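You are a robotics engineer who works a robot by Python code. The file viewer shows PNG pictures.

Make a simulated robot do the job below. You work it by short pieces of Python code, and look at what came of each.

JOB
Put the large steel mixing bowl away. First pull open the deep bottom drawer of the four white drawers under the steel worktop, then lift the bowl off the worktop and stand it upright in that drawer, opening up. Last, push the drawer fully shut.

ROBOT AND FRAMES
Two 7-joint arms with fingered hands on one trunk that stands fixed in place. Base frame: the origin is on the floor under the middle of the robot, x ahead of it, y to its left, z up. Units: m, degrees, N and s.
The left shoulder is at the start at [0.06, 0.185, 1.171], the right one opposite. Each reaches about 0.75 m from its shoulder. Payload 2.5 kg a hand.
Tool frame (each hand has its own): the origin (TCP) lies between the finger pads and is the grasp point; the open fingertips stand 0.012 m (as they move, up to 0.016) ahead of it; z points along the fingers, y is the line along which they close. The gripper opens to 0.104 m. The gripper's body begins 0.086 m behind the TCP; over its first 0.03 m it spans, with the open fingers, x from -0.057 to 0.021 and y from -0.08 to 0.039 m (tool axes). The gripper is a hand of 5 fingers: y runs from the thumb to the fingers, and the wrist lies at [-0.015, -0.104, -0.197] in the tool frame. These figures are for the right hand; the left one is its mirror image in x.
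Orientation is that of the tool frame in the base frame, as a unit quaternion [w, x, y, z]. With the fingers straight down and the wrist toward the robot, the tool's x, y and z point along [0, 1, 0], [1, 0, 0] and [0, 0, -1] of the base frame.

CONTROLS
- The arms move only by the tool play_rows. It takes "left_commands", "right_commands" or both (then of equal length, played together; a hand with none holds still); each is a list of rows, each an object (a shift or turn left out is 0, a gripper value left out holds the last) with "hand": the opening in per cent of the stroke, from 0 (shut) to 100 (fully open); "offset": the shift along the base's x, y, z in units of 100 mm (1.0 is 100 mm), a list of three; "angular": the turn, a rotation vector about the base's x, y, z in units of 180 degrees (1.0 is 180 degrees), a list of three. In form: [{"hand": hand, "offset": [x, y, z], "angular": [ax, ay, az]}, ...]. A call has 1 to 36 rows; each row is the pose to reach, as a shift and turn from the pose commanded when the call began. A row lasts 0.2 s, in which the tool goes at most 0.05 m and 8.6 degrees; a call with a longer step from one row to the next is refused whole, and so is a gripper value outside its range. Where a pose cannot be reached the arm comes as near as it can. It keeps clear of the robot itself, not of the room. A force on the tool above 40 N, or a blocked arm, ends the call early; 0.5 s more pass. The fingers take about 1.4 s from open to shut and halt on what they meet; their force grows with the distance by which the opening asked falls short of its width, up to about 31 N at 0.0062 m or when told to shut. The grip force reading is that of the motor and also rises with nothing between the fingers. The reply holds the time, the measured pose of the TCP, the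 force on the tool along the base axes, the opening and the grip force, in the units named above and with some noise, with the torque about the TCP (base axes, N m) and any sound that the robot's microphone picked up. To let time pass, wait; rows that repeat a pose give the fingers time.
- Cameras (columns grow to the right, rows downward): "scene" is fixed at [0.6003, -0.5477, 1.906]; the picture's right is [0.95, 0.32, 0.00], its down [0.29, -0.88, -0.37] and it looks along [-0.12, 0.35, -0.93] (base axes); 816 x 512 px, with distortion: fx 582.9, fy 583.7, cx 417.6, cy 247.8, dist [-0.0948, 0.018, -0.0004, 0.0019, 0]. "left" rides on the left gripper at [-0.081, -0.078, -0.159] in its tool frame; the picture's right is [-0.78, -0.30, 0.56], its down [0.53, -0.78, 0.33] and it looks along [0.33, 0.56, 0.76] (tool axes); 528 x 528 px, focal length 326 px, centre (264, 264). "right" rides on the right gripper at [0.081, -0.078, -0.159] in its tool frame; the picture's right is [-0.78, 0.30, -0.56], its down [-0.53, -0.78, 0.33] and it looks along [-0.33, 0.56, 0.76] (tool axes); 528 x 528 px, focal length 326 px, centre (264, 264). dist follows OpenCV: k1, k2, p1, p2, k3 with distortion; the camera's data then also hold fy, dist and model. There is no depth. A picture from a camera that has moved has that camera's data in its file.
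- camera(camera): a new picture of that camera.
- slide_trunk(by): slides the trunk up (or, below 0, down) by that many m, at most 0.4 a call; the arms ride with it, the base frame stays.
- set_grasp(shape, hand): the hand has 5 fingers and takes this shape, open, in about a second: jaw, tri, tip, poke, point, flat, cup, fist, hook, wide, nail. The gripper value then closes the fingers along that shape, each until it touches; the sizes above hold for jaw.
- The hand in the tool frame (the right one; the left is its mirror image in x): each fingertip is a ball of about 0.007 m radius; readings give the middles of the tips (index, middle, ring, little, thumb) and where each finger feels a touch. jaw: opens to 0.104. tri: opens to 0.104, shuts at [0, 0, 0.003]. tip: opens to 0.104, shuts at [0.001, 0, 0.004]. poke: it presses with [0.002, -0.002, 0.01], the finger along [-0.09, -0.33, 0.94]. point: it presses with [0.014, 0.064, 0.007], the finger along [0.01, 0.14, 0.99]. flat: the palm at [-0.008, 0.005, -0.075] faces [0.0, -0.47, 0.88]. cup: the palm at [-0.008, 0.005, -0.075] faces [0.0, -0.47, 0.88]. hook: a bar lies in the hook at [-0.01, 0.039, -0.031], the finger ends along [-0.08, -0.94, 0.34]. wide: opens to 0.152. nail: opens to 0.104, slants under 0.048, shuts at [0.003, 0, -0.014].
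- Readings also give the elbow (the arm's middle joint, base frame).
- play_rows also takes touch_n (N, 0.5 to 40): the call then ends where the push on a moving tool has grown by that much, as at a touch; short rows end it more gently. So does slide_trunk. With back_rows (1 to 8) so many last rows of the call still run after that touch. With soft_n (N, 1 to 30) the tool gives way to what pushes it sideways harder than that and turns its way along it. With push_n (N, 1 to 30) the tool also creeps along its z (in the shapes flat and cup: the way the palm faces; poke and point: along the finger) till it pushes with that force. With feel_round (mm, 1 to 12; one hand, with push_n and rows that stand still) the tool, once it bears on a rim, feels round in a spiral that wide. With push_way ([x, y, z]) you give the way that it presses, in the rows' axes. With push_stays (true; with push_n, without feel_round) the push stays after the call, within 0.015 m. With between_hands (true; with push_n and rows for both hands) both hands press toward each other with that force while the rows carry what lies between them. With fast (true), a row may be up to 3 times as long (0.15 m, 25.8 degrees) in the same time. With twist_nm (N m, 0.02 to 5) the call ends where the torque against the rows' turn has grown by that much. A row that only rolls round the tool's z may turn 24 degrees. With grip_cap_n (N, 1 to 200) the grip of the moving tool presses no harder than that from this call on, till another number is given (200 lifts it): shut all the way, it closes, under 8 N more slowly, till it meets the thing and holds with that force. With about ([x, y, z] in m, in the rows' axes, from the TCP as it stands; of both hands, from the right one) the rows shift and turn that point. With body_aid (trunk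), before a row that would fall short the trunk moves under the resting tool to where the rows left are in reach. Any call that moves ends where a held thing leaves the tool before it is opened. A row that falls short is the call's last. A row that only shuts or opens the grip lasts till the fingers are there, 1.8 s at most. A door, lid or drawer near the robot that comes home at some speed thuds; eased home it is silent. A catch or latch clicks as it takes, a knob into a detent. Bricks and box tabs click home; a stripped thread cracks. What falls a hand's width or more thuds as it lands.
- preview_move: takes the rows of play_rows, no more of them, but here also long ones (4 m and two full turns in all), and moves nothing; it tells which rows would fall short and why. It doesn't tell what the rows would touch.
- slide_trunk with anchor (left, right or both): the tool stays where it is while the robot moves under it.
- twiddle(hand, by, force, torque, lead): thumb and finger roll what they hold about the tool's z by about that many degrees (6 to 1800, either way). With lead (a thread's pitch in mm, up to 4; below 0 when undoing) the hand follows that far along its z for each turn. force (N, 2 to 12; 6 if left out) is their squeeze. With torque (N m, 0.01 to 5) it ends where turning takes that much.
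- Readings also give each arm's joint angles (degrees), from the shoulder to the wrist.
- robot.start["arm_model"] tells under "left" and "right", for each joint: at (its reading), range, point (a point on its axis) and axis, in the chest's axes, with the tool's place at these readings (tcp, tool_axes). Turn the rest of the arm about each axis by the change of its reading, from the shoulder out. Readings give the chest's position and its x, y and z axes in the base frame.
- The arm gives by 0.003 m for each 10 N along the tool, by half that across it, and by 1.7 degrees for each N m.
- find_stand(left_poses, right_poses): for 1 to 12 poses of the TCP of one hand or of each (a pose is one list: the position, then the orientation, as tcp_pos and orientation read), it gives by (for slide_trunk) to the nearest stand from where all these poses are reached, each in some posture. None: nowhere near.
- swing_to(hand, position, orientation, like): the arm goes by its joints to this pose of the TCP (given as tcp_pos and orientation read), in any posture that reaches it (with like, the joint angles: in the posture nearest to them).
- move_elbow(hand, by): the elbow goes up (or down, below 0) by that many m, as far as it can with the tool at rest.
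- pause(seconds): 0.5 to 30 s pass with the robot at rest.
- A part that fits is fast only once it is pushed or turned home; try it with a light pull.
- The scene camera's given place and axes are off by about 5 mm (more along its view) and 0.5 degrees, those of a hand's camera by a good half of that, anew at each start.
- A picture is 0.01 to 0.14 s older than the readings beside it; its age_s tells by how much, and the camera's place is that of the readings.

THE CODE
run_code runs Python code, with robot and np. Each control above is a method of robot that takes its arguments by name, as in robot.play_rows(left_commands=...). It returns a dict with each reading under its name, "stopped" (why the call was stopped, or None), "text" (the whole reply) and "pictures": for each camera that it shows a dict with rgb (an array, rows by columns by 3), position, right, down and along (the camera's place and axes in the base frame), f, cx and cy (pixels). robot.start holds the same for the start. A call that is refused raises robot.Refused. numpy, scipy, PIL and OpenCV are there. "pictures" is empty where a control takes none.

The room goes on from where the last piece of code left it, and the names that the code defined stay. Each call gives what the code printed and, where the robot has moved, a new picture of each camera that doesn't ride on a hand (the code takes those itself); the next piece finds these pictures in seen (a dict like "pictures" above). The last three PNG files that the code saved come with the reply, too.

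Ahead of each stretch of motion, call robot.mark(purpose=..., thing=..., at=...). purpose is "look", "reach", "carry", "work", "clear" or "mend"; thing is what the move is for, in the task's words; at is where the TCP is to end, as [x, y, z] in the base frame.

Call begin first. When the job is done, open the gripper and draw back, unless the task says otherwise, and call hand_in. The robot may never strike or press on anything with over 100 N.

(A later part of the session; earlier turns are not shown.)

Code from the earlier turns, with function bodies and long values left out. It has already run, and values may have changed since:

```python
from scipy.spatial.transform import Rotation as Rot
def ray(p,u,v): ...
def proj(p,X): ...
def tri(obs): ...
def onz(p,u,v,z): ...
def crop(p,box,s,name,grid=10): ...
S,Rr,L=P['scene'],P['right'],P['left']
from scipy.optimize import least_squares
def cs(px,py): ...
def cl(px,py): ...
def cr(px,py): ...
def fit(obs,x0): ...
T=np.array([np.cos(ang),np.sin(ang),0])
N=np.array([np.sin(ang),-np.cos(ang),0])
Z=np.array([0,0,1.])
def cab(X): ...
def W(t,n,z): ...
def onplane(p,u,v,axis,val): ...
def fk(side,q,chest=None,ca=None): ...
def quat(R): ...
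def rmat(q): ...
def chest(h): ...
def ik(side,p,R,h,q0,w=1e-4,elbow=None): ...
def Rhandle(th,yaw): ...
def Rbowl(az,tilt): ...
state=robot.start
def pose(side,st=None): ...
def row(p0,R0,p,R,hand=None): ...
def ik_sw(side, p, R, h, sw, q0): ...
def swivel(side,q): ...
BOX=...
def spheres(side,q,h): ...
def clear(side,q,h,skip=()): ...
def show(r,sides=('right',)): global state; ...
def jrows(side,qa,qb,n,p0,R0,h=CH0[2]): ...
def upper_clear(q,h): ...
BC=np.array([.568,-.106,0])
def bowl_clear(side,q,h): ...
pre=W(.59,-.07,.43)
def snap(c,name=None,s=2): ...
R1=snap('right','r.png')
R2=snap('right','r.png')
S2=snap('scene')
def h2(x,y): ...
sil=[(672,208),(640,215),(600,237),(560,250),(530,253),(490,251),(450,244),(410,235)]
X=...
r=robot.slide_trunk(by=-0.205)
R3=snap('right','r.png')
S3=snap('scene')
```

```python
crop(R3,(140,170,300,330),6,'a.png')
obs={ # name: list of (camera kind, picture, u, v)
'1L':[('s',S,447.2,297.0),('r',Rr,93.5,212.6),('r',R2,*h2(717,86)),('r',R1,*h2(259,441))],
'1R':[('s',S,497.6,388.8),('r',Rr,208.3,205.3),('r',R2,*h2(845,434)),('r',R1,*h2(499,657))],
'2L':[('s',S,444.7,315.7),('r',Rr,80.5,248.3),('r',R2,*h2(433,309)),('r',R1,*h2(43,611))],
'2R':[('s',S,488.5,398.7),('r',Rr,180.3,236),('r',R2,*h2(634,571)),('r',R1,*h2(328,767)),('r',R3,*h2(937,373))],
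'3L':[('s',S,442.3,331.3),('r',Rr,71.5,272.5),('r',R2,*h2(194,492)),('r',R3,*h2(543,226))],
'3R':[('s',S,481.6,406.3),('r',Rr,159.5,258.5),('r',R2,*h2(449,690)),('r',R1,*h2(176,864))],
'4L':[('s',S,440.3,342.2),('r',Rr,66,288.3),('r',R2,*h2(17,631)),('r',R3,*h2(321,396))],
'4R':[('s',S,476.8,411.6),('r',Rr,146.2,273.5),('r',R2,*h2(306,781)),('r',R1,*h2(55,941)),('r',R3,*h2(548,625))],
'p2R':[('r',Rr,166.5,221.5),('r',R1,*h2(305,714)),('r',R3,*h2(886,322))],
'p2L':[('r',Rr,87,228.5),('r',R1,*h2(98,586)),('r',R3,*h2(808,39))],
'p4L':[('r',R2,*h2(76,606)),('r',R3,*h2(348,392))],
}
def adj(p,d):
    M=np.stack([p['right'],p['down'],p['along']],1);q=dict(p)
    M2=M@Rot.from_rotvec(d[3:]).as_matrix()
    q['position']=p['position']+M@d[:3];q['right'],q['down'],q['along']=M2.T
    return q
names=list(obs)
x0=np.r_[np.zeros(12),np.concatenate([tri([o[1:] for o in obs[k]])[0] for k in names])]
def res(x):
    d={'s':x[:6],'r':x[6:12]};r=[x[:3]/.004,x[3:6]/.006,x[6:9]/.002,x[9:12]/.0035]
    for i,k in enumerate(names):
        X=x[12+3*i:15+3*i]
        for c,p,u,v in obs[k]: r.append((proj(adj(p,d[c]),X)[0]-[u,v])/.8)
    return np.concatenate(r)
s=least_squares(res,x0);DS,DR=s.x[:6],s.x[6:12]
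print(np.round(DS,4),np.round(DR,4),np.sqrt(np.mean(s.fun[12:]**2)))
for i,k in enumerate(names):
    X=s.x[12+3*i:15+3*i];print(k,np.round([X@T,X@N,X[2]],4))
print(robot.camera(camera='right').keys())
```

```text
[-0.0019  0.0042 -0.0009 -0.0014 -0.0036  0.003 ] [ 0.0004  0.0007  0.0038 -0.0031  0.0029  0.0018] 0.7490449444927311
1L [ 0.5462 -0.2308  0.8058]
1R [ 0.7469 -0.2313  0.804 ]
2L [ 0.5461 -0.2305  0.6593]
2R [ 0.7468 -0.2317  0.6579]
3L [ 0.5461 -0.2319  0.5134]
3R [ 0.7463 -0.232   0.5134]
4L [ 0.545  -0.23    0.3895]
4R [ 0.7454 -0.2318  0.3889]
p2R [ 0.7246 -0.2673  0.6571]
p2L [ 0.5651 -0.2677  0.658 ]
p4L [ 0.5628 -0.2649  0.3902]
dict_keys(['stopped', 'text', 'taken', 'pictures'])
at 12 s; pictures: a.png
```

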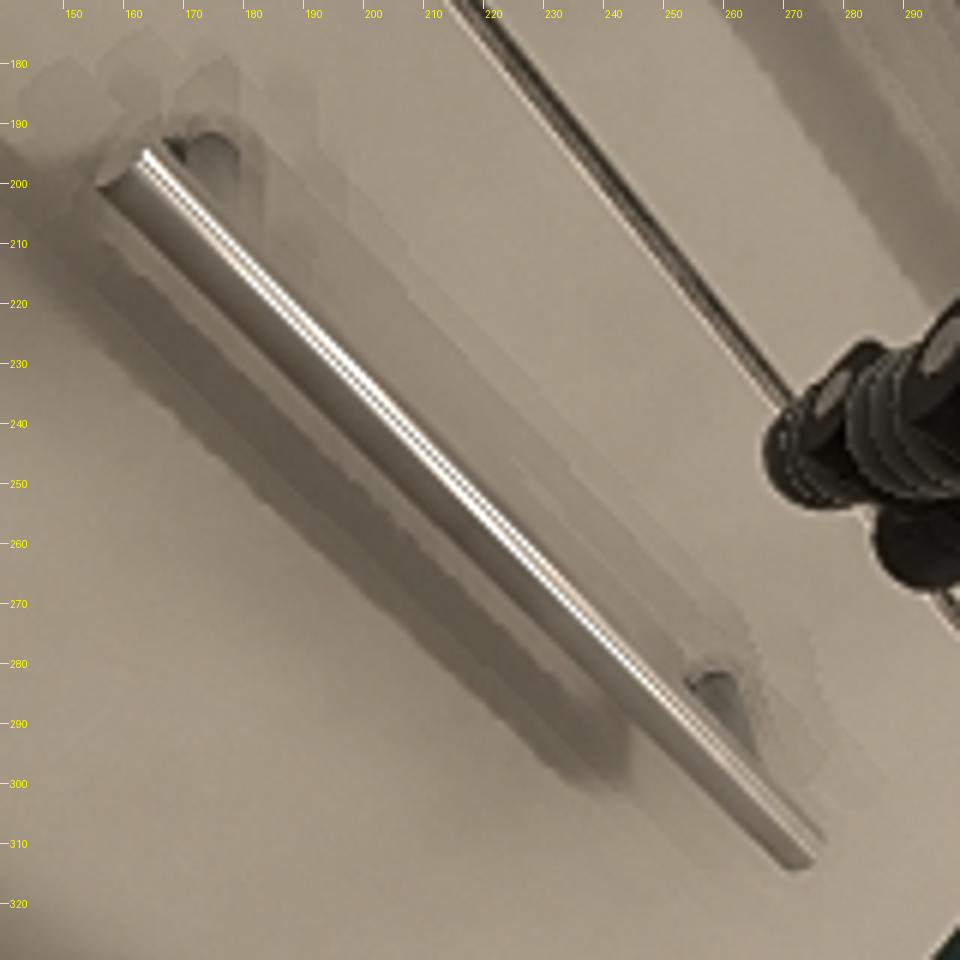

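```python
A4=s.x[12+18:15+18];B4=s.x[12+21:15+21]
ang=np.radians(-45.0)
T=np.array([np.cos(ang),np.sin(ang),0]); N=np.array([np.sin(ang),-np.cos(ang),0])
print(cab(A4),cab(B4))
RH=Rhandle(55,20)
HB=W(.612,(A4@N*2+B4@N)/3,.389)
AP=-N*np.cos(np.radians(55))-Z*np.sin(np.radians(55))
from scipy.spatial.transform import Slerp
from scipy.interpolate import CubicSpline
CMD={}
def cmd(side):
    return CMD.get(side) or pose(side)
def path(side,wps,v=.035,w=6.5,hands=None,h0=None,ease=True,smooth=True):
    """wps: list of (p,R); returns rows on a smooth curve from the commanded pose"""
    p0,R0=cmd(side)
    ps=np.array([p0]+[w_[0] for w_ in wps]);Rs=Rot.from_matrix([R0]+[w_[1] for w_ in wps])
    d=np.maximum(np.linalg.norm(np.diff(ps,axis=0),axis=1)/v,np.degrees((Rs[1:]*Rs[:-1].inv()).magnitude())/w)
    d=np.maximum(d,1e-3);k=np.r_[0,np.cumsum(d)];n=max(int(np.ceil(k[-1]*(1.15 if ease else 1))),2)
    u=np.linspace(0,1,n+1)[1:]
    if ease: u=.6*u+.4*(3*u**2-2*u**3)
    u=np.clip(u*k[-1],0,k[-1])
    from scipy.interpolate import PchipInterpolator
    pc=np.stack([ps@T,ps@N,ps[:,2]],1)
    f=PchipInterpolator(k,pc) if smooth else (lambda x:np.array([np.interp(x,k,pc[:,i]) for i in range(3)]))
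    sl=Slerp(k,Rs)
    rows=[]
    for x in u:
        hd=None if hands is None else float(np.interp(x,k,hands))
        rows.append(row(p0,R0,W(*f(x)),sl(x).as_matrix(),hd))
    return rows
def play(side,rows,sides=None,**kw):
    p0,R0=cmd(side)
    r=robot.play_rows(**{side+'_commands':rows},**kw)
    show(r,sides or (side,))
    l=rows[-1]
    if r['stopped'] is None and not any(k in kw for k in('soft_n','push_n','body_aid')):
        CMD[side]=(p0+np.array(l.get('offset',[0,0,0]))/10,Rot.from_rotvec(np.array(l.get('angular',[0,0,0]))*np.pi).as_matrix()@R0)
        print('track err',np.round(np.array(r[side+'_tcp_pos'])-CMD[side][0],4))
    else: CMD.pop(side,None)
    return r
tgt=HB-AP*.035
rows=path('right',[(W(.603,-.17,.43),RH),(tgt,RH)],v=.022,hands=[100,40,29])
print(len(rows),robot.preview_move(right_commands=rows)['text'])
robot.mark(purpose='reach',thing='handle of the bottom drawer',at=[float(x) for x in HB])
r=play('right',rows,('left','right'))
print(r['right_fingertips'])
R4=snap('right','r.png')
print(proj(adj(R4,DR),np.array([A4,B4,HB]))*2)
```

```text
[ 0.546 -0.227  0.39 ] [ 0.747 -0.228  0.389]
8 every row is in reach
right fingertips at the last pose, as now bent (base frame): [[0.611, -0.246, 0.446], [0.621, -0.259, 0.451], [0.628, -0.273, 0.459], [0.623, -0.289, 0.477], [0.546, -0.319, 0.382]]
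stopped: None clock 14.4 chest [0.0029, -0.0, 0.7162]
left tcp [0.4349, -0.1561, 1.1872] cab [ 0.418 -0.197  1.187] F [-0.4, 0.6, 0.6] Fcab [-0.707 -0.141  0.6  ] M [0.0, -0.01, -0.01] w 0.1036 gf 0.1 q [162.6, -6.8, -112.5, 40.3, 94.1, -26.2, 66.6]
right tcp [0.58, -0.2848, 0.4175] cab [ 0.612 -0.209  0.418] F [0.3, 0.6, 0.1] Fcab [-0.212 -0.636  0.1  ] M [-0.01, 0.0, -0.02] w 0.0295 gf 0.1 q [19.5, 26.3, 9.6, 74.1, 82.0, -49.8, -80.9]
track err [ 0.0006  0.0013 -0.0002]
[[0.0058, 0.0228, 0.0038], [-0.0112, 0.0217, 0.0038], [-0.0264, 0.023, 0.0003], [-0.0417, 0.0252, -0.012], [-0.0004, -0.023, 0.0034]]
[[276.16011017 527.28019598]
 [620.59408563 804.70730041]
 [430.92111467 653.12059936]]
at 14 s; pictures: scene, r.png
```

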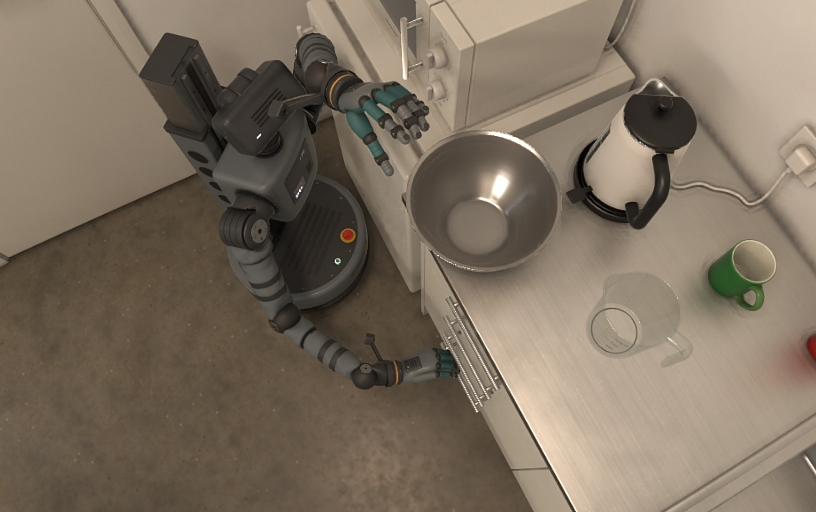

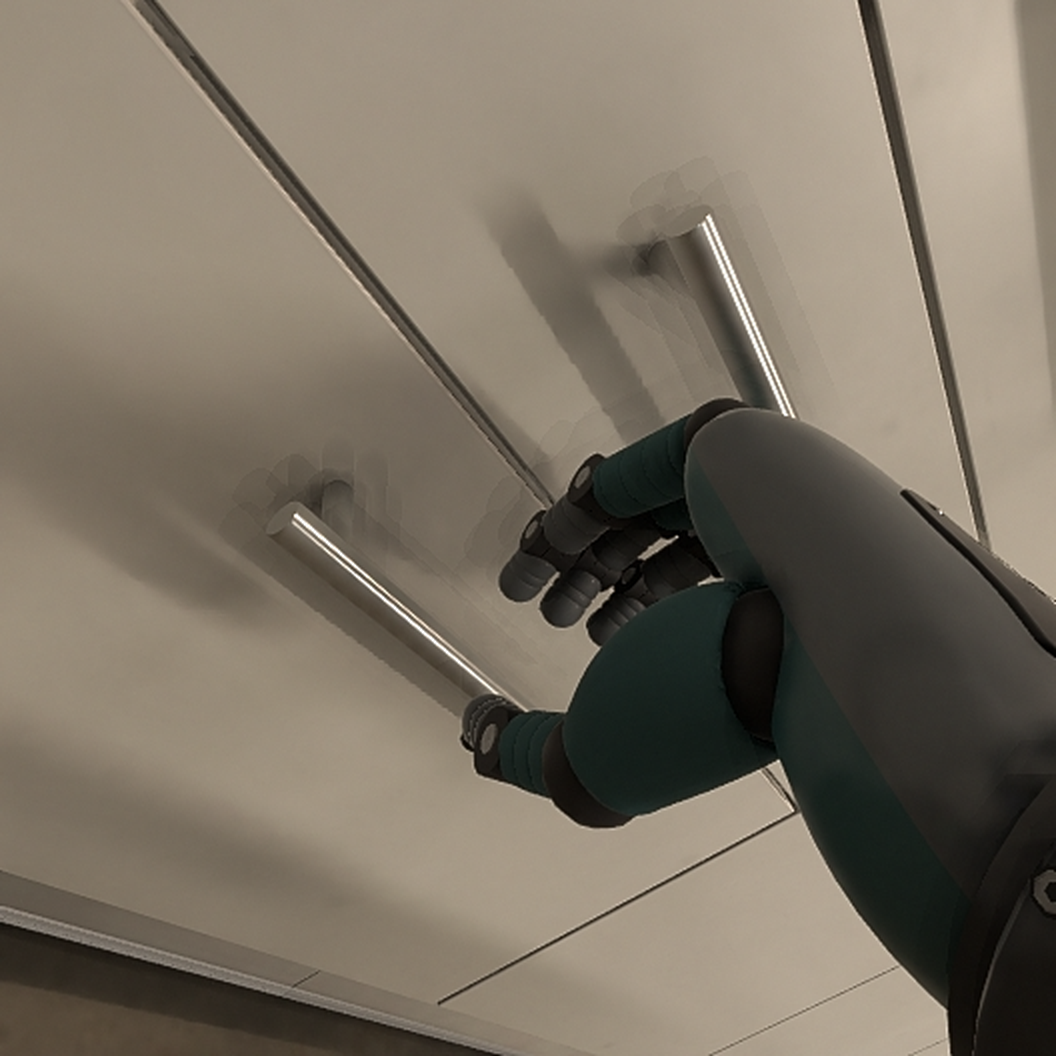

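```python
obs['4L'].append(('r',R4,*h2(284,521)));obs['3L'].append(('r',R4,*h2(689,222)));obs['p4L'].append(('r',R4,*h2(337,491)))
p_,R_=pose('right');tips=np.array(state['right_fingertips'])@R_.T+p_
print(proj(adj(R4,DR),tips)*2,proj(R4,tips)*2)
def res2(x):
    return np.r_[res(x),(proj(adj(R4,x[6:12]),tips[:2])-np.array([h2(521,581),h2(561,607)])).ravel()/1.5]
s=least_squares(res2,s.x);DS,DR=s.x[:6],s.x[6:12]
print(np.round(DS,4),np.round(DR,4),np.sqrt(np.mean(s.fun[12:]**2)),s.fun[-4:])
for i,k in enumerate(names):
    X=s.x[12+3*i:15+3*i];print(k,np.round([X@T,X@N,X[2]],4))
print(np.round([HB@T,HB@N,HB[2]],4))
```

```text
[[514.7439555  576.81398531]
 [555.366064   606.69107812]
 [598.53808087 623.80480125]
 [660.22529852 632.5986238 ]
 [482.47532554 724.54891218]] [[518.09639792 580.12729598]
 [557.90587757 609.53506607]
 [600.30398556 626.44471986]
 [660.94535603 635.23561562]
 [486.41306406 725.00409823]]
[-0.0016  0.0042 -0.0011 -0.0011 -0.0027  0.0003] [-0.0014  0.0018  0.0058  0.0013  0.0041  0.0025] 0.9158304797579441 [-0.20845995 -1.32422469  0.09039609  0.08685054]
1L [ 0.5475 -0.2296  0.8047]
1R [ 0.7483 -0.2296  0.803 ]
2L [ 0.5476 -0.2299  0.658 ]
2R [ 0.7483 -0.2303  0.6571]
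3L [ 0.5468 -0.2297  0.5135]
3R [ 0.748  -0.2314  0.5122]
4L [ 0.5466 -0.2295  0.3895]
4R [ 0.7475 -0.2316  0.3875]
p2R [ 0.7262 -0.2659  0.6565]
p2L [ 0.5665 -0.2667  0.6574]
p4L [ 0.5638 -0.2638  0.3909]
[ 0.612  -0.2274  0.389 ]
at 14 s; pictures: none, as the robot has not moved
```

```python
HB=W(.612,-.2292,.389)
G=HB+AP*.005
rows=path('right',[(G,RH)],v=.012,hands=[29,27])
robot.mark(purpose='reach',thing='handle of the bottom drawer',at=[float(x) for x in G])
r=play('right',rows,touch_n=8)
if r['stopped'] is None:
    r=play('right',[{'hand':0}])
print(r['text'])
R5=snap('right','r.png')
```

```text
stopped: None clock 16.4 chest [0.003, 0.0001, 0.7162]
right tcp [0.5946, -0.2671, 0.3847] cab [ 0.609 -0.232  0.385] F [-1.2, -0.7, 0.4] Fcab [-0.354  1.344  0.4  ] M [0.01, 0.0, -0.02] w 0.0286 gf 0.0 q [22.8, 22.0, 8.2, 64.9, 83.3, -47.2, -89.5]
track err [-0.0022  0.0016 -0.0002]
stopped: None clock 18.2 chest [0.0021, -0.0007, 0.7157]
right tcp [0.5961, -0.2661, 0.3811] cab [ 0.61  -0.233  0.381] F [3.0, 2.0, 0.1] Fcab [ 0.707 -3.536  0.1  ] M [-0.07, -0.05, 0.06] w 0.0003 gf 31.1 q [23.0, 21.9, 8.2, 64.5, 83.4, -47.2, -90.1]
right_touch [[0.005, 0.0046, -0.0054], [-0.0109, 0.0051, -0.0002], [-0.0271, 0.0067, -0.0002], None, [-0.0002, -0.0045, -0.005]]
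track err [-0.0007  0.0026 -0.0038]
clock: 18.2
left_tcp_pos: [0.4367, -0.1568, 1.1869]
left_orientation: [0.577, 0.669, 0.41, 0.227]
left_force: [0.2, 0.7, 1.2]
left_mean force: [-0.1, -0.16, 0.15]
left_ft_torque: [-0.03, -0.02, 0.0]
left_grip_width: 0.1036
left_grip_force: 0.1
left_shape: jaw
left_fingertips: [[-0.0052, 0.0578, 0.0028], [0.0107, 0.0595, 0.0037], [0.0279, 0.0591, 0.0002], [0.0423, 0.0572, -0.0187], [-0.0004, -0.0593, 0.0019]]
left_joint angles: [162.7, -6.9, -112.5, 40.3, 94.1, -26.2, 66.5]
left_elbow: [0.1461, 0.1302, 0.9669]
right_tcp_pos: [0.5961, -0.2661, 0.3811]
right_orientation: [0.267, 0.408, 0.848, 0.207]
right_force: [3.0, 2.0, 0.1]
right_mean force: [1.11, 0.84, 0.45]
right_ft_torque: [-0.07, -0.05, 0.06]
right_grip_width: 0.0003
right_grip_force: 31.1
right_shape: jaw
right_fingertips: [[0.0048, 0.0045, 0.004], [-0.0103, 0.0082, 0.0035], [-0.0268, 0.0112, 0.0007], [-0.0415, 0.0028, -0.012], [-0.0002, -0.0061, 0.0022]]
right_touch: [[0.005, 0.0046, -0.0054], [-0.0109, 0.0051, -0.0002], [-0.0271, 0.0067, -0.0002], -, [-0.0002, -0.0045, -0.005]]
right_joint angles: [23.0, 21.9, 8.2, 64.5, 83.4, -47.2, -90.1]
right_elbow: [0.1762, -0.2893, 0.4934]
right joints allow a turn about the tool's z of: [60.0, -80.0]
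trunk travel left (down, up): [-0.271, 0.579]
chest position: [0.0021, -0.0007, 0.7157]
chest axes: [[1.0, 0.0004, -0.0038], [-0.0004, 1.0, 0.0017], [0.0038, -0.0017, 1.0]]
at 18 s; pictures: scene, r.png
```

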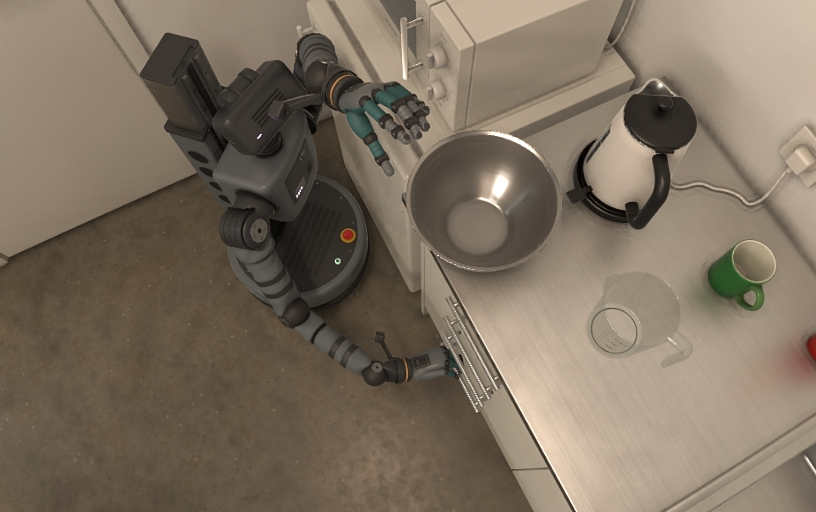

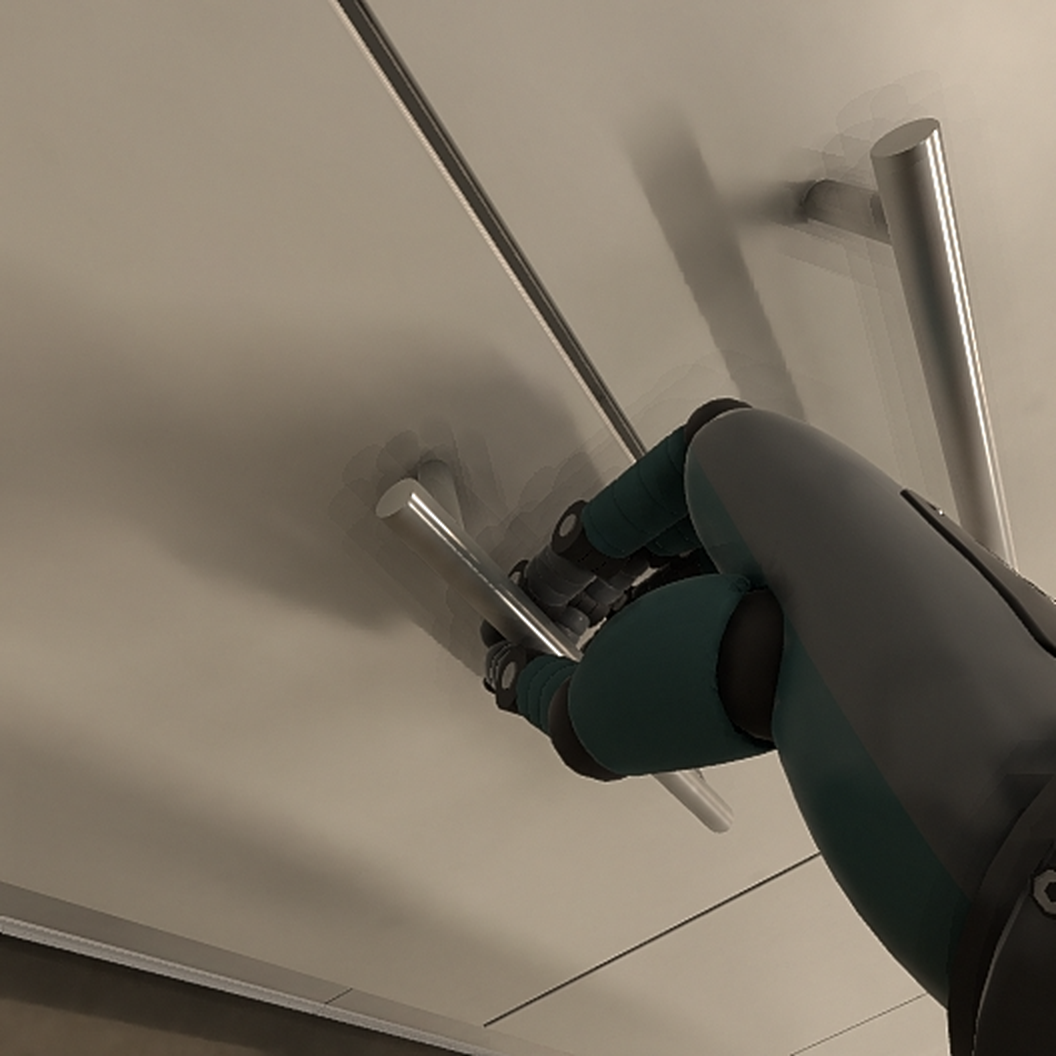

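```python
def line(d,n,axis,extra=None):
    u=np.linspace(0,1,n+1)[1:];u=.25*u+.75*(3*u**2-2*u**3)
    return [{'offset':[float(x) for x in axis*d*f*10]} for f in u]
rows=line(.28,16,N)
print(robot.preview_move(right_commands=line(.42,16,N))['text'].split('\n')[0])
robot.mark(purpose='work',thing='bottom drawer, pulled open',at=[float(x) for x in cmd('right')[0]+N*.28])
r=play('right',rows,('left','right'))
print(r.get('right_touch'),r['right_fingertips'])
R6=snap('right','r.png')
```

```text
right hand would fall short: row 15, 16 (row 15: the arm is stretched; short by 0.006 m and 0.0 degrees; the last pose is in reach with the trunk moved by -0.05 m; with body_aid the robot looks for a place from which the rows are in reach)
stopped: None clock 21.9 chest [0.0017, -0.0022, 0.7159]
left tcp [0.4366, -0.1569, 1.1871] cab [ 0.42  -0.198  1.187] F [-0.4, -0.8, 0.2] Fcab [0.283 0.849 0.2  ] M [0.0, -0.02, 0.0] w 0.1036 gf 0.0 q [162.6, -6.6, -112.5, 40.5, 93.9, -26.1, 66.6]
right tcp [0.3989, -0.4647, 0.3829] cab [0.611 0.047 0.383] F [3.0, 2.7, -0.1] Fcab [ 0.212 -4.031 -0.1  ] M [-0.04, -0.05, 0.03] w 0.0003 gf 31.1 q [-4.1, 39.7, 39.8, 60.5, 107.3, -76.0, -107.5]
right_touch [[0.0062, 0.0052, -0.0044], [-0.0107, 0.0043, -0.0001], [-0.0278, 0.0069, 0.0005], None, [-0.0002, -0.0045, -0.006]]
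track err [ 0.      0.0019 -0.002 ]
[[0.0062, 0.0052, -0.0044], [-0.0107, 0.0043, -0.0001], [-0.0278, 0.0069, 0.0005], None, [-0.0002, -0.0045, -0.006]] [[0.0073, 0.0037, 0.0042], [-0.0103, 0.0082, 0.0035], [-0.027, 0.0126, 0.0003], [-0.0415, 0.0028, -0.012], [-0.0003, -0.0059, 0.0003]]
at 22 s; pictures: scene, r.png
```

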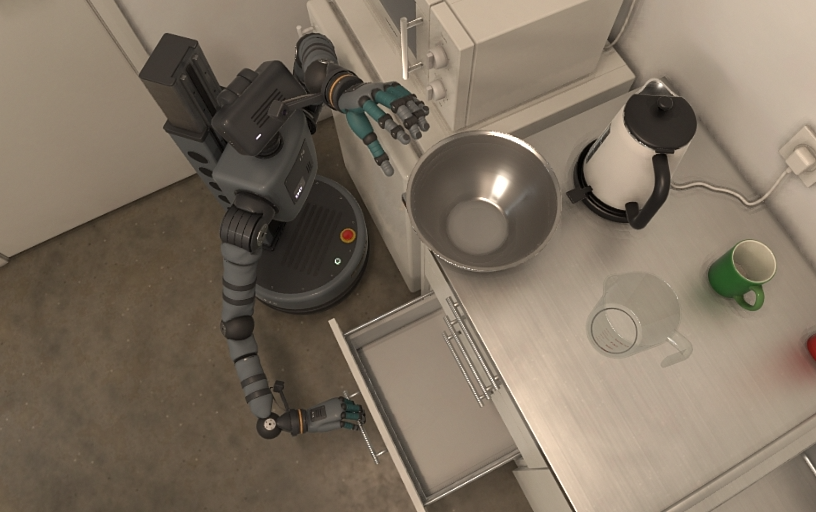

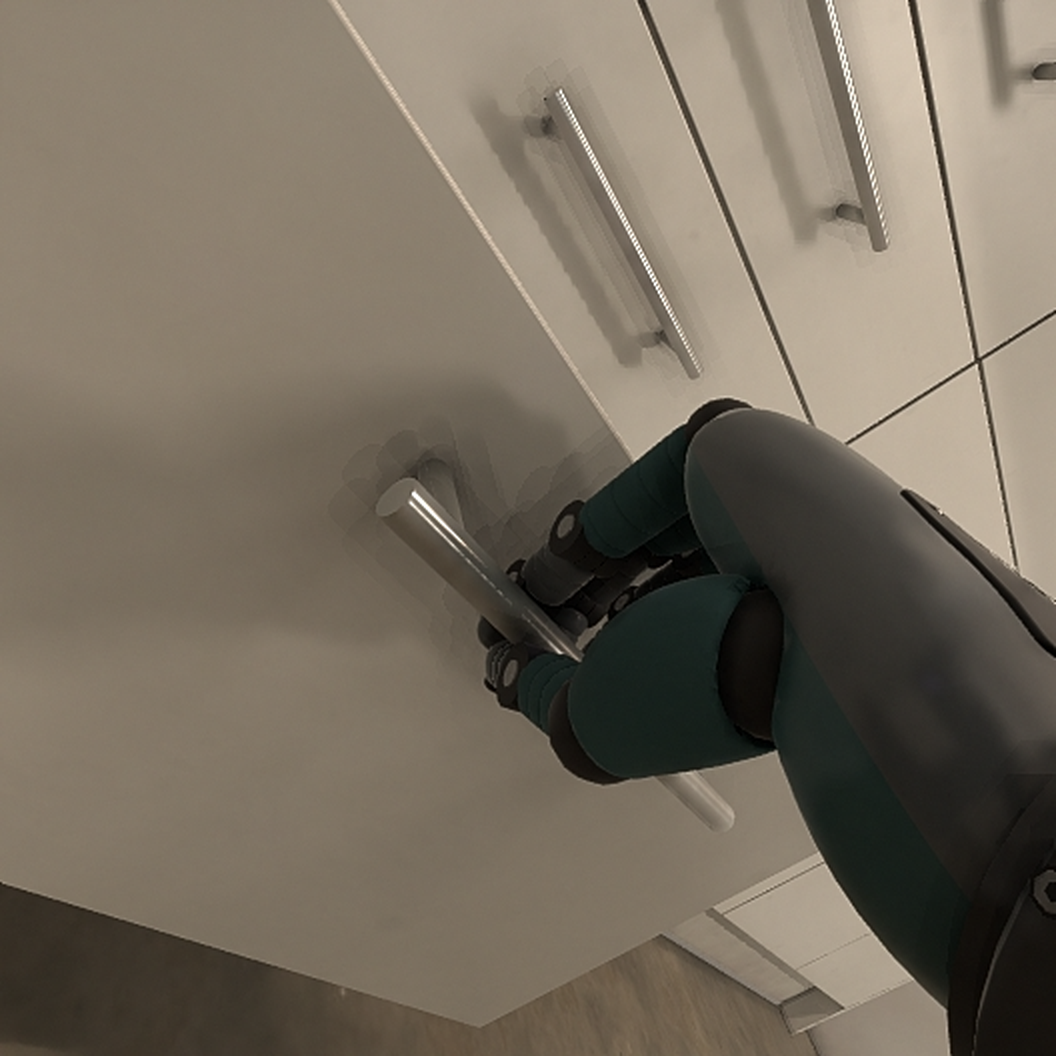

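```python
rows=[{'offset':[float(x) for x in N*.112*f*10]} for f in np.linspace(0,1,7)[1:]]
print(robot.preview_move(right_commands=rows)['text'].split('\n')[0])
robot.mark(purpose='work',thing='bottom drawer, pulled open',at=[float(x) for x in cmd('right')[0]+N*.112])
r=play('right',rows,('left','right'),touch_n=12)
print(r.get('right_touch'))
R7=snap('right');S7=snap('scene')
crop(S7,(270,270,570,512),4,'a.png')
```

```text
every row is in reach
stopped: None clock 26.8 chest [0.0014, -0.0025, 0.7158]
left tcp [0.4367, -0.157, 1.1868] cab [ 0.42  -0.198  1.187] F [-0.3, 0.6, 0.0] Fcab [-0.636 -0.212  0.   ] M [0.02, -0.03, -0.05] w 0.1036 gf 0.0 q [162.5, -6.5, -112.5, 40.6, 93.8, -26.1, 66.8]
right tcp [0.3194, -0.5441, 0.3823] cab [0.611 0.159 0.382] F [3.7, 3.5, -0.6] Fcab [ 0.141 -5.091 -0.6  ] M [-0.01, -0.04, 0.03] w 0.0003 gf 31.0 q [0.1, 53.9, 43.7, 26.1, 109.8, -93.8, -125.4]
right_touch [[0.0086, 0.007, -0.0107], [-0.011, 0.0052, 0.0001], [-0.0285, 0.007, 0.0002], None, [-0.0005, -0.004, -0.0058]]
track err [-0.0003  0.0017 -0.0026]
[[0.0086, 0.007, -0.0107], [-0.011, 0.0052, 0.0001], [-0.0285, 0.007, 0.0002], None, [-0.0005, -0.004, -0.0058]]
at 27 s; pictures: scene, a.png
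```

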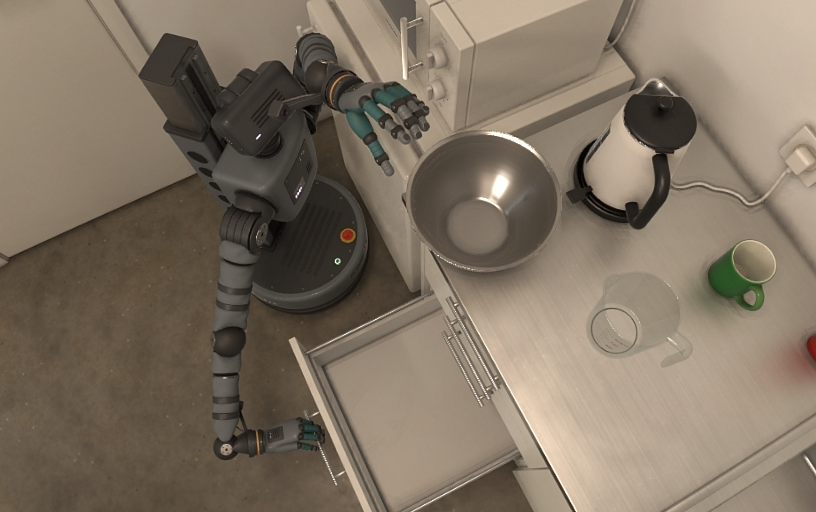

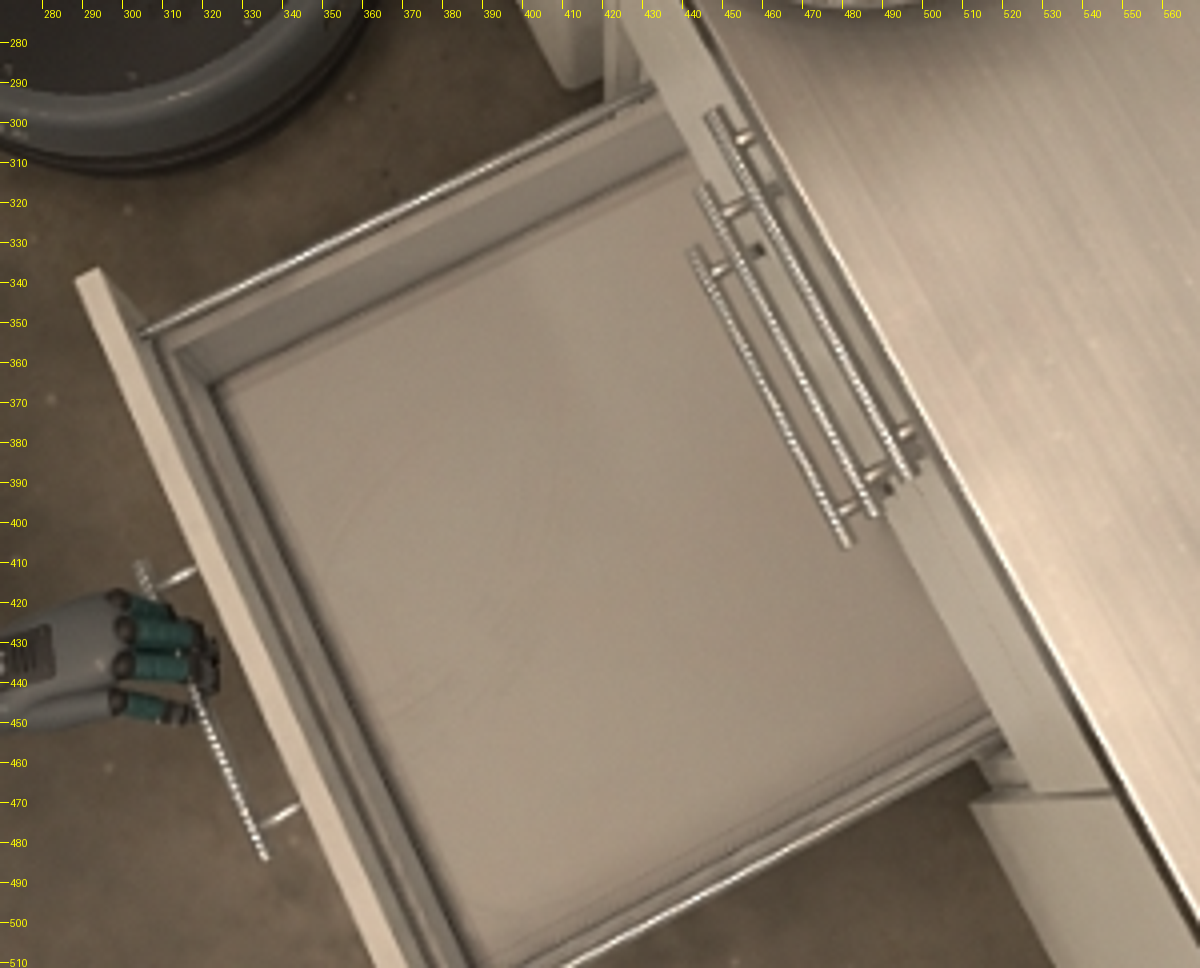

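```python
S7a=adj(S7,DS)
print('front top',cab(onz(S7a,288.5,339.5,.44)),cab(onz(S7a,294,336,.44)))
for z in(.16,.18,.2,.22):print('floor',z,[cab(onz(S7a,*q,z))[:2] for q in[(323,366),(443,308),(387,508),(515,448)]])
for z in(.28,.32,.36,.40):print('rail',z,[cab(onz(S7a,*q,z))[:2] for q in[(305,353),(431,291.5),(412,511),(518,454)]], 'wall top',cab(onz(S7a,313,357,z))[:2])
camR={'position':np.array([.081,-.078,-.159]),'right':np.array([-.777,.296,-.556]),'down':np.array([-.534,-.777,.333]),'along':np.array([-.333,.556,.762]),'f':325.5,'cx':264,'cy':264}
ca=adj(camR,DR);ex=np.array([1.,0,0])
for nm,q,xs in[('th IP',(510,677),(.008,.011)),('th MCP',(578,735),(.004,.012)),('th base',(755,665),(.004,.012)),('th meta top',(660,590),(.0,.008)),('th meta top2',(735,577),(.0,.008)),('th prox top',(560,657),(0,.004)),('ix DIP',(515,572),(.014,.017)),('ix PIP',(570,526),(.016,.02)),('ix MCP',(722,420),(.01,.015))]:
    print(nm,[np.round(onplane(ca,*h2(*q),ex,x),3) for x in xs])
```

```text
front top [0.378 0.122 0.44 ] [0.376 0.106 0.44 ]
floor 0.16 [array([0.415, 0.089]), array([ 0.416, -0.316]), array([0.859, 0.089]), array([ 0.878, -0.309])]
floor 0.18 [array([0.42 , 0.088]), array([ 0.421, -0.313]), array([0.859, 0.088]), array([ 0.877, -0.306])]
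floor 0.2 [array([0.424, 0.086]), array([ 0.425, -0.309]), array([0.858, 0.086]), array([ 0.877, -0.303])]
floor 0.22 [array([0.429, 0.085]), array([ 0.43 , -0.306]), array([0.858, 0.085]), array([ 0.876, -0.299])]
rail 0.28 [array([0.387, 0.112]), array([ 0.384, -0.288]), array([0.891, 0.026]), array([ 0.891, -0.29 ])] wall top [0.407 0.096]
rail 0.32 [array([0.397, 0.108]), array([ 0.394, -0.282]), array([0.889, 0.025]), array([ 0.889, -0.283])] wall top [0.417 0.093]
rail 0.36 [array([0.408, 0.105]), array([ 0.405, -0.276]), array([0.888, 0.023]), array([ 0.887, -0.277])] wall top [0.427 0.09 ]
rail 0.4 [array([0.418, 0.101]), array([ 0.416, -0.269]), array([0.886, 0.022]), array([ 0.885, -0.271])] wall top [0.437 0.086]
th IP [array([ 0.008, -0.016, -0.014]), array([ 0.011, -0.018, -0.02 ])]
th MCP [array([ 0.004, -0.032, -0.043]), array([ 0.012, -0.037, -0.055])]
th base [array([ 0.004, -0.025, -0.087]), array([ 0.012, -0.03 , -0.094])]
th meta top [array([ 0.   ,  0.003, -0.054]), array([ 0.008, -0.005, -0.064])]
th meta top2 [array([ 0.   , -0.001, -0.076]), array([ 0.008, -0.009, -0.084])]
th prox top [array([ 0.   , -0.007, -0.021]), array([ 0.004, -0.011, -0.028])]
ix DIP [array([ 0.014,  0.015, -0.007]), array([ 0.017,  0.011, -0.014])]
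ix PIP [array([ 0.016,  0.019, -0.034]), array([ 0.02 ,  0.013, -0.042])]
ix MCP [array([ 0.01 ,  0.036, -0.075]), array([ 0.015,  0.027, -0.081])]
at 27 s; pictures: none, as the robot has not moved
```

```python
BOX['dr_front']=([.37,.104,.14],[.925,.125,.442])
BOX['dr_left']=([.39,-.3,.16],[.422,.106,.365]);BOX['dr_right']=([.876,-.3,.16],[.905,.106,.365])
BOX['handles']=([.54,-.275,.5],[.75,-.222,.815])
for az in(-90,-115,-135,-160):
  R,o=Rbowl(az,32)
  for h in(1.05,1.12):
    for sw in(40,70):
        q,e=ik_sw('right',np.array([.568,-.106,1.0])+.118*o,R,h,sw,[60,60,-20,70,110,-80,-100]);q2,e2=ik_sw('right',np.array([.568,-.106,1.07])+.118*o,R,h,sw,q)
        print('pick',az,h,sw,np.round(q),round(e,3),np.round(q2),round(e2,3))
for az in(-135,-160,180,160,135):
  R,o=Rbowl(az,32)
  for h in(.72,.78):
    for sw in(40,70):
        q,e=ik_sw('right',W(.62,-.065,.27)+.118*o,R,h,sw,[20,40,-20,50,110,-40,-130]);q2,e2=ik_sw('right',W(.62,-.065,.55)+.118*o,R,h,sw,q)
        print('drop',az,h,sw,np.round(q),round(e,3),np.round(q2),round(e2,3))
```

```text
pick -90 1.05 40 [ 143.   32. -146.  113.   81.  -56. -171.] 1.785 [ 151.   31. -146.  113.   86.  -56. -171.] 1.995
pick -90 1.05 70 [ 143.   32. -146.  113.   81.  -56. -171.] 1.769 [ 151.   31. -146.  113.   86.  -56. -171.] 1.98
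pick -90 1.12 40 [ 134.   32. -146.  111.   76.  -54. -171.] 1.599 [ 143.   32. -146.  113.   81.  -56. -171.] 1.785
pick -90 1.12 70 [ 134.   32. -146.  111.   76.  -54. -171.] 1.581 [ 143.   32. -146.  113.   81.  -56. -171.] 1.769
pick -115 1.05 40 [ 104.   41.  -76.   95.   92. -114. -171.] 1.017 [ 114.   41.  -80.   90.   98. -114. -171.] 1.129
pick -115 1.05 70 [ 104.   41.  -77.   95.   92. -114. -171.] 1.007 [ 115.   40.  -80.   90.   99. -114. -171.] 1.12
pick -115 1.12 40 [ 102.   44.  -88.  100.   88. -103. -171.] 0.952 [ 104.   41.  -76.   95.   92. -114. -171.] 1.017
pick -115 1.12 70 [ 105.   44.  -92.  100.   89. -101. -171.] 0.938 [ 104.   41.  -77.   95.   92. -114. -171.] 1.007
pick -135 1.05 40 [ 108.   40.  -81.   86.  100. -114. -171.] 0.322 [ 121.   38.  -88.   80.  108. -114. -171.] 0.461
pick -135 1.05 70 [ 108.   40.  -81.   86.  101. -114. -171.] 0.288 [ 122.   37.  -89.   80.  109. -114. -171.] 0.433
pick -135 1.12 40 [  92.   41.  -71.   91.   90. -114. -171.] 0.253 [ 108.   40.  -81.   86.  100. -114. -171.] 0.322
pick -135 1.12 70 [  92.   41.  -72.   91.   90. -114. -171.] 0.22 [ 108.   40.  -81.   86.  101. -114. -171.] 0.288
pick -160 1.05 40 [ 108.   34.  -81.   85.  107. -114. -145.] 0.16 [ 126.   30.  -95.   73.  119. -114. -152.] 0.208
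pick -160 1.05 70 [ 109.   34.  -82.   84.  108. -114. -145.] 0.057 [ 127.   29.  -97.   72.  120. -114. -153.] 0.106
pick -160 1.12 40 [  91.   36.  -70.   92.   95. -114. -142.] 0.126 [ 108.   34.  -81.   85.  107. -114. -145.] 0.16
pick -160 1.12 70 [  92.   36.  -71.   92.   96. -114. -142.] 0.022 [ 109.   34.  -82.   84.  108. -114. -145.] 0.057
drop -135 0.72 40 [  85.   63. -146.   82.   62.  -31. -171.] 0.792 [ 142.   75. -146.  111.   80.  -91. -171.] 1.242
drop -135 0.72 70 [  84.   63. -146.   82.   62.  -31. -171.] 0.75 [ 142.   75. -146.  111.   80.  -90. -171.] 1.228
drop -135 0.78 40 [  72.   55. -146.   70.   66.  -20. -171.] 0.775 [ 130.   76. -146.  109.   73.  -80. -171.] 1.151
drop -135 0.78 70 [  72.   55. -146.   69.   66.  -20. -171.] 0.726 [ 129.   75. -146.  109.   73.  -80. -171.] 1.134
drop -160 0.72 40 [  66.   70. -110.   85.   75.  -51. -171.] 0.407 [  71.   83.  -58.  105.   87. -109. -171.] 0.445
drop -160 0.72 70 [  75.   68. -123.   85.   79.  -47. -171.] 0.341 [ 100.   84.  -91.  105.   89. -105. -171.] 0.422
drop -160 0.78 40 [  54.   61. -106.   73.   73.  -44. -171.] 0.44 [ 106.   85. -109.  106.   85.  -92. -171.] 0.436
drop -160 0.78 70 [  60.   60. -116.   73.   77.  -40. -171.] 0.376 [ 136.   83. -142.  107.   87.  -88. -171.] 0.401
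drop 180 0.72 40 [   8.   52.  -20.   85.   53.  -84. -171.] 0.109 [  45.   78.  -28.  105.   88. -114. -158.] 0.112
drop 180 0.72 70 [  10.   55.  -24.   84.   56.  -82. -171.] 0.012 [  47.   78.  -30.  104.   89. -114. -158.] 0.008
drop 180 0.78 40 [  15.   50.  -36.   72.   55.  -71. -171.] 0.146 [  20.   68.   -6.  106.   76. -114. -161.] 0.087
drop 180 0.78 70 [  18.   53.  -43.   71.   60.  -68. -171.] 0.054 [  23.   72.  -12.  106.   79. -110. -160.] 0.0
drop 160 0.72 40 [   7.   32.   -3.   87.   34.  -98. -159.] 0.0 [  57.   72.  -39.  108.   91. -114. -128.] 0.106
drop 160 0.72 70 [  15.   51.  -31.   87.   56.  -83. -144.] 0.0 [  58.   72.  -40.  108.   91. -114. -128.] 0.002
drop 160 0.78 40 [   9.   29.   -6.   74.   31.  -86. -163.] 0.0 [  32.   65.  -19.  109.   78. -114. -131.] 0.083
drop 160 0.78 70 [  16.   45.  -36.   74.   53.  -74. -149.] 0.0 [  38.   69.  -28.  109.   82. -109. -130.] 0.0
drop 135 0.72 40 [  17.   30.  -15.   82.   37.  -95. -126.] 0.0 [  66.   60.  -47.  103.   88. -114.  -96.] 0.094
drop 135 0.72 70 [  29.   47.  -46.   82.   59.  -80. -112.] 0.0 [  70.   62.  -53.  102.   90. -112.  -96.] 0.0
drop 135 0.78 40 [  18.   27.  -18.   68.   34.  -83. -130.] 0.0 [  46.   55.  -32.  104.   75. -114. -100.] 0.069
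drop 135 0.78 70 [  29.   40.  -49.   68.   56.  -71. -118.] 0.0 [  56.   61.  -47.  104.   82. -106.  -99.] 0.0
at 27 s; pictures: none, as the robot has not moved
```

```python
for az in(-45,-70,-90,-115,-135):
  R,o=Rbowl(az,32)
  for h in(1.12,1.17):
    for sw in(70,):
        q,e=ik_sw('right',np.array([.568,-.106,1.0])+.118*o,R,h,sw,[80,50,-60,80,95,-100,100]);q2,e2=ik_sw('right',np.array([.568,-.106,1.07])+.118*o,R,h,sw,q)
        print('pick',az,h,sw,np.round(q),round(e,3),np.round(q2),round(e2,3))
for az in(-70,-90,-115,-135,-160):
  R,o=Rbowl(az,32)
  for h in(.72,):
    for sw in(40,70):
        q,e=ik_sw('right',W(.58,-.065,.27)+.118*o,R,h,sw,[20,40,-20,50,60,-70,100]);q2,e2=ik_sw('right',W(.58,-.065,.55)+.118*o,R,h,sw,q)
        print('drop',az,h,sw,np.round(q),round(e,3),np.round(q2),round(e2,3))
for az in(-160,180,160):
  R,o=Rbowl(az,32)
  for h in(1.12,1.17,1.22):
    for sw in(70,90):
        q,e=ik_sw('right',np.array([.568,-.106,1.0])+.118*o,R,h,sw,[80,50,-60,80,95,-100,-120]);q2,e2=ik_sw('right',np.array([.568,-.106,1.07])+.118*o,R,h,sw,q)
        print('pick-',az,h,sw,np.round(q),round(e,3),np.round(q2),round(e2,3))
```

```text
pick -45 1.12 70 [ 99.   7. -67.   9.  63. -88.  48.] 0.505 [106.   7. -68.   9.  64. -92.  48.] 0.615
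pick -45 1.17 70 [ 93.   7. -67.   9.  63. -84.  48.] 0.461 [101.   7. -67.   9.  64. -89.  48.] 0.531
pick -70 1.12 70 [ 99.   9. -68.   9.  63. -97.  68.] 0.174 [ 107.    9.  -68.    9.   63. -102.   68.] 0.292
pick -70 1.17 70 [ 94.  10. -67.   9.  62. -93.  68.] 0.126 [101.   9. -68.   9.  63. -99.  68.] 0.201
pick -90 1.12 70 [  95.   25.  -69.   40.   70. -109.  102.] 0.0 [ 107.   13.  -72.   15.   67. -112.   89.] 0.0
pick -90 1.17 70 [  88.   27.  -68.   46.   69. -105.  105.] 0.0 [  98.   23.  -70.   36.   70. -110.  100.] 0.0
pick -115 1.12 70 [  93.   38.  -71.   71.   82. -114.  146.] 0.015 [ 110.   34.  -87.   62.   95. -114.  143.] 0.056
pick -115 1.17 70 [  82.   38.  -65.   74.   75. -112.  147.] 0.0 [  98.   37.  -76.   69.   86. -114.  146.] 0.026
pick -135 1.12 70 [ 121.   38. -116.   82.  115.  -93.  171.] 0.16 [ 119.   37. -100.   73.  110. -109.  171.] 0.117
pick -135 1.17 70 [  81.   40.  -64.   82.   81. -114.  171.] 0.187 [ 121.   38. -113.   80.  114.  -97.  171.] 0.15
drop -70 0.72 40 [ 56.  33. -14.   9.  28. -59.  40.] 0.35 [  98.   37. -146.    3.  138.  -89.   35.] 0.278
drop -70 0.72 70 [ 57.  36. -49.   9.  61. -57.  42.] 0.35 [ 95.  40. -70.   9.  64. -93.  38.] 0.037
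drop -90 0.72 40 [ 54.  36. -12.   9.  28. -63.  56.] 0.123 [  92.   41.  -20.    9.   15. -101.   51.] 0.198
drop -90 0.72 70 [ 55.  38. -47.   9.  61. -61.  58.] 0.123 [  86.   61.  -66.   47.   69. -102.   73.] 0.0
drop -115 0.72 40 [ 25.  40.   1.  48.  30. -82.  89.] 0.0 [  56.   71.  -30.   74.   66. -114.  107.] 0.076
drop -115 0.72 70 [ 30.  51. -29.  48.  56. -74.  99.] 0.0 [  67.   75.  -48.   74.   73. -109.  109.] 0.0
drop -135 0.72 40 [ 10.  37.  10.  69.  29. -91. 115.] 0.0 [  36.   79.  -16.   91.   77. -114.  138.] 0.102
drop -135 0.72 70 [ 11.  54. -16.  69.  53. -80. 128.] 0.0 [  39.   80.  -20.   91.   78. -114.  138.] 0.0
drop -160 0.72 40 [ -1.  33.  12.  87.  30. -97. 148.] 0.0 [  10.   81.    9.  105.   87. -114.  171.] 0.192
drop -160 0.72 70 [ -1.  53. -11.  87.  51. -84. 164.] 0.0 [  12.   81.    7.  104.   87. -114.  171.] 0.158
pick- -160 1.12 70 [  92.   36.  -71.   92.   96. -114. -142.] 0.022 [ 109.   34.  -82.   84.  108. -114. -145.] 0.057
pick- -160 1.12 90 [ 104.   38.  -88.   92.  104. -104. -144.] 0.0 [ 112.   34.  -87.   84.  110. -112. -146.] 0.0
pick- -160 1.17 70 [  80.   36.  -64.   95.   86. -114. -142.] 0.001 [  97.   36.  -74.   90.   99. -114. -142.] 0.031
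pick- -160 1.17 90 [  97.   39.  -89.   95.   99.  -99. -143.] 0.0 [ 106.   37.  -87.   90.  106. -106. -144.] 0.0
pick- -160 1.22 70 [  72.   36.  -65.   96.   80. -109. -144.] 0.0 [  85.   36.  -67.   94.   90. -114. -142.] 0.009
pick- -160 1.22 90 [  90.   39.  -90.   96.   93.  -94. -143.] 0.0 [ 100.   38.  -88.   94.  101. -101. -143.] 0.0
pick- 180 1.12 70 [  90.   27.  -68.   90.   95. -114. -115.] 0.014 [ 106.   26.  -77.   82.  107. -114. -118.] 0.048
pick- 180 1.12 90 [ 102.   30.  -86.   90.  105. -103. -118.] 0.0 [ 111.   27.  -84.   82.  111. -110. -120.] 0.0
pick- 180 1.17 70 [  81.   28.  -66.   93.   87. -112. -116.] 0.0 [  95.   27.  -70.   88.   98. -114. -116.] 0.022
pick- 180 1.17 90 [  96.   31.  -88.   93.  100.  -97. -117.] 0.0 [ 105.   29.  -85.   88.  107. -105. -118.] 0.0
pick- 180 1.22 70 [  74.   29.  -68.   94.   81. -108. -118.] 0.0 [  83.   27.  -65.   92.   89. -114. -116.] 0.001
pick- 180 1.22 90 [  90.   32.  -90.   94.   95.  -93. -117.] 0.0 [  99.   31.  -87.   92.  102.  -99. -117.] 0.0
pick- 160 1.12 70 [  89.   17.  -66.   81.   90. -114.  -95.] 0.001 [ 104.   16.  -73.   73.  103. -114.  -97.] 0.038
pick- 160 1.12 90 [ 101.   20.  -85.   81.  105. -101.  -97.] 0.0 [ 109.   17.  -82.   73.  110. -109.  -99.] 0.0
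pick- 160 1.17 70 [  82.   19.  -68.   85.   86. -110.  -95.] 0.0 [  93.   17.  -67.   79.   94. -114.  -95.] 0.011
pick- 160 1.17 90 [ 96.  21. -87.  85. 100. -96. -96.] 0.0 [ 104.   19.  -84.   79.  106. -103.  -97.] 0.0
pick- 160 1.22 70 [  76.   20.  -70.   86.   81. -105.  -96.] 0.0 [  85.   18.  -67.   84.   88. -111.  -95.] 0.0
pick- 160 1.22 90 [ 90.  22. -90.  86.  95. -91. -96.] 0.0 [ 98.  21. -86.  84. 102. -98. -96.] 0.0
at 27 s; pictures: none, as the robot has not moved
```

```python
TILT=33
RB,oB=Rbowl(180,TILT)
GB=np.array([.568,-.106,1.0])+.118*oB
for h in(1.115,1.2):
  for sw in(85,100):
    q=np.array([90,30,-85,90,100,-100,-118.]);print('h',h,'sw',sw)
    for nm,p,az in[('stage',W(.42,-.11,1.07),180),('pre',GB+[-.012,0,.07],180),('grasp',GB,180),('lift',GB+[0,0,.04],180),('out',W(.5,-.06,1.03),160),('low',W(.54,-.06,h-.39),140)]:
        q,e=ik_sw('right',p,Rbowl(az,TILT)[0],h,sw if nm!='low' else 65,q);print('   ',nm,np.round(q),round(e,3),cab(fk('right',q,chest(h))[2][3]),clear('right',q,h,skip=('bowl',))[0])
```

```text
h 1.115 sw 85
    stage [ 117.   55.  -85.  107.  118. -113. -121.] 0.0 [0.428 0.127 1.195] (0.172, 'little', 'top')
    pre [ 108.   28.  -77.   86.  109. -113. -115.] 0.0 [ 0.415 -0.001  1.195] (0.118, 'index', 'top')
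    grasp [  99.   30.  -80.   91.  102. -106. -116.] 0.0 [0.425 0.001 1.157] (0.049, 'index', 'top')
    lift [ 104.   28.  -79.   87.  106. -110. -117.] 0.0 [ 0.419 -0.003  1.179] (0.087, 'index', 'top')
    out [ 117.   65.  -95.  100.  108. -109. -122.] 0.0 [0.423 0.172 1.172] (0.168, 'little', 'top')
    low [  32.   49.  -37.   84.   60.  -91. -122.] 0.0 [0.39  0.147 0.965] (0.113, 'hand', 'handles')
h 1.115 sw 100
    stage [ 137.   53. -110.  107.  124. -102. -128.] 0.0 [0.406 0.143 1.239] (0.172, 'little', 'top')
    pre [ 119.   28.  -94.   86.  119. -103. -120.] 0.0 [0.404 0.014 1.234] (0.118, 'index', 'top')
    grasp [ 111.   30.  -97.   91.  112.  -96. -119.] 0.0 [0.417 0.01  1.2  ] (0.049, 'index', 'top')
    lift [ 115.   29.  -95.   87.  115. -100. -121.] 0.0 [0.409 0.009 1.219] (0.087, 'index', 'top')
    out [ 140.   61. -126.  100.  117.  -98. -126.] 0.0 [0.406 0.178 1.218] (0.168, 'little', 'top')
    low [  32.   49.  -37.   84.   60.  -91. -122.] 0.0 [0.39  0.147 0.965] (0.113, 'hand', 'handles')
h 1.2 sw 85
    stage [ 101.   59.  -82.  117.  106. -105. -120.] 0.0 [0.436 0.139 1.232] (0.172, 'little', 'top')
    pre [  97.   32.  -80.   96.  101. -104. -114.] 0.0 [0.429 0.008 1.233] (0.118, 'index', 'top')
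    grasp [  88.   32.  -83.   95.   93.  -98. -116.] 0.0 [0.43  0.007 1.196] (0.049, 'index', 'top')
    lift [  93.   31.  -82.   94.   97. -102. -116.] 0.0 [0.429 0.005 1.217] (0.087, 'index', 'top')
    out [  94.   69.  -84.  107.   98. -101. -121.] 0.0 [0.426 0.182 1.211] (0.168, 'little', 'top')
    low [  32.   49.  -37.   84.   60.  -91. -122.] 0.0 [0.39  0.147 1.05 ] (0.116, 'hand', 'top')
h 1.2 sw 100
    stage [ 125.   58. -111.  117.  113.  -92. -125.] 0.0 [0.422 0.148 1.285] (0.172, 'little', 'top')
    pre [ 110.   32.  -97.   96.  111.  -93. -117.] 0.0 [0.421 0.017 1.279] (0.118, 'index', 'top')
    grasp [ 101.   31. -100.   95.  103.  -86. -118.] 0.0 [0.427 0.008 1.243] (0.049, 'index', 'top')
    lift [ 106.   31.  -99.   94.  107.  -91. -118.] 0.0 [0.424 0.01  1.263] (0.087, 'index', 'top')
    out [ 125.   67. -122.  107.  106.  -89. -124.] 0.0 [0.418 0.184 1.262] (0.168, 'little', 'top')
    low [  32.   49.  -37.   84.   60.  -91. -122.] 0.0 [0.39  0.147 1.05 ] (0.116, 'hand', 'top')
at 27 s; pictures: none, as the robot has not moved
```

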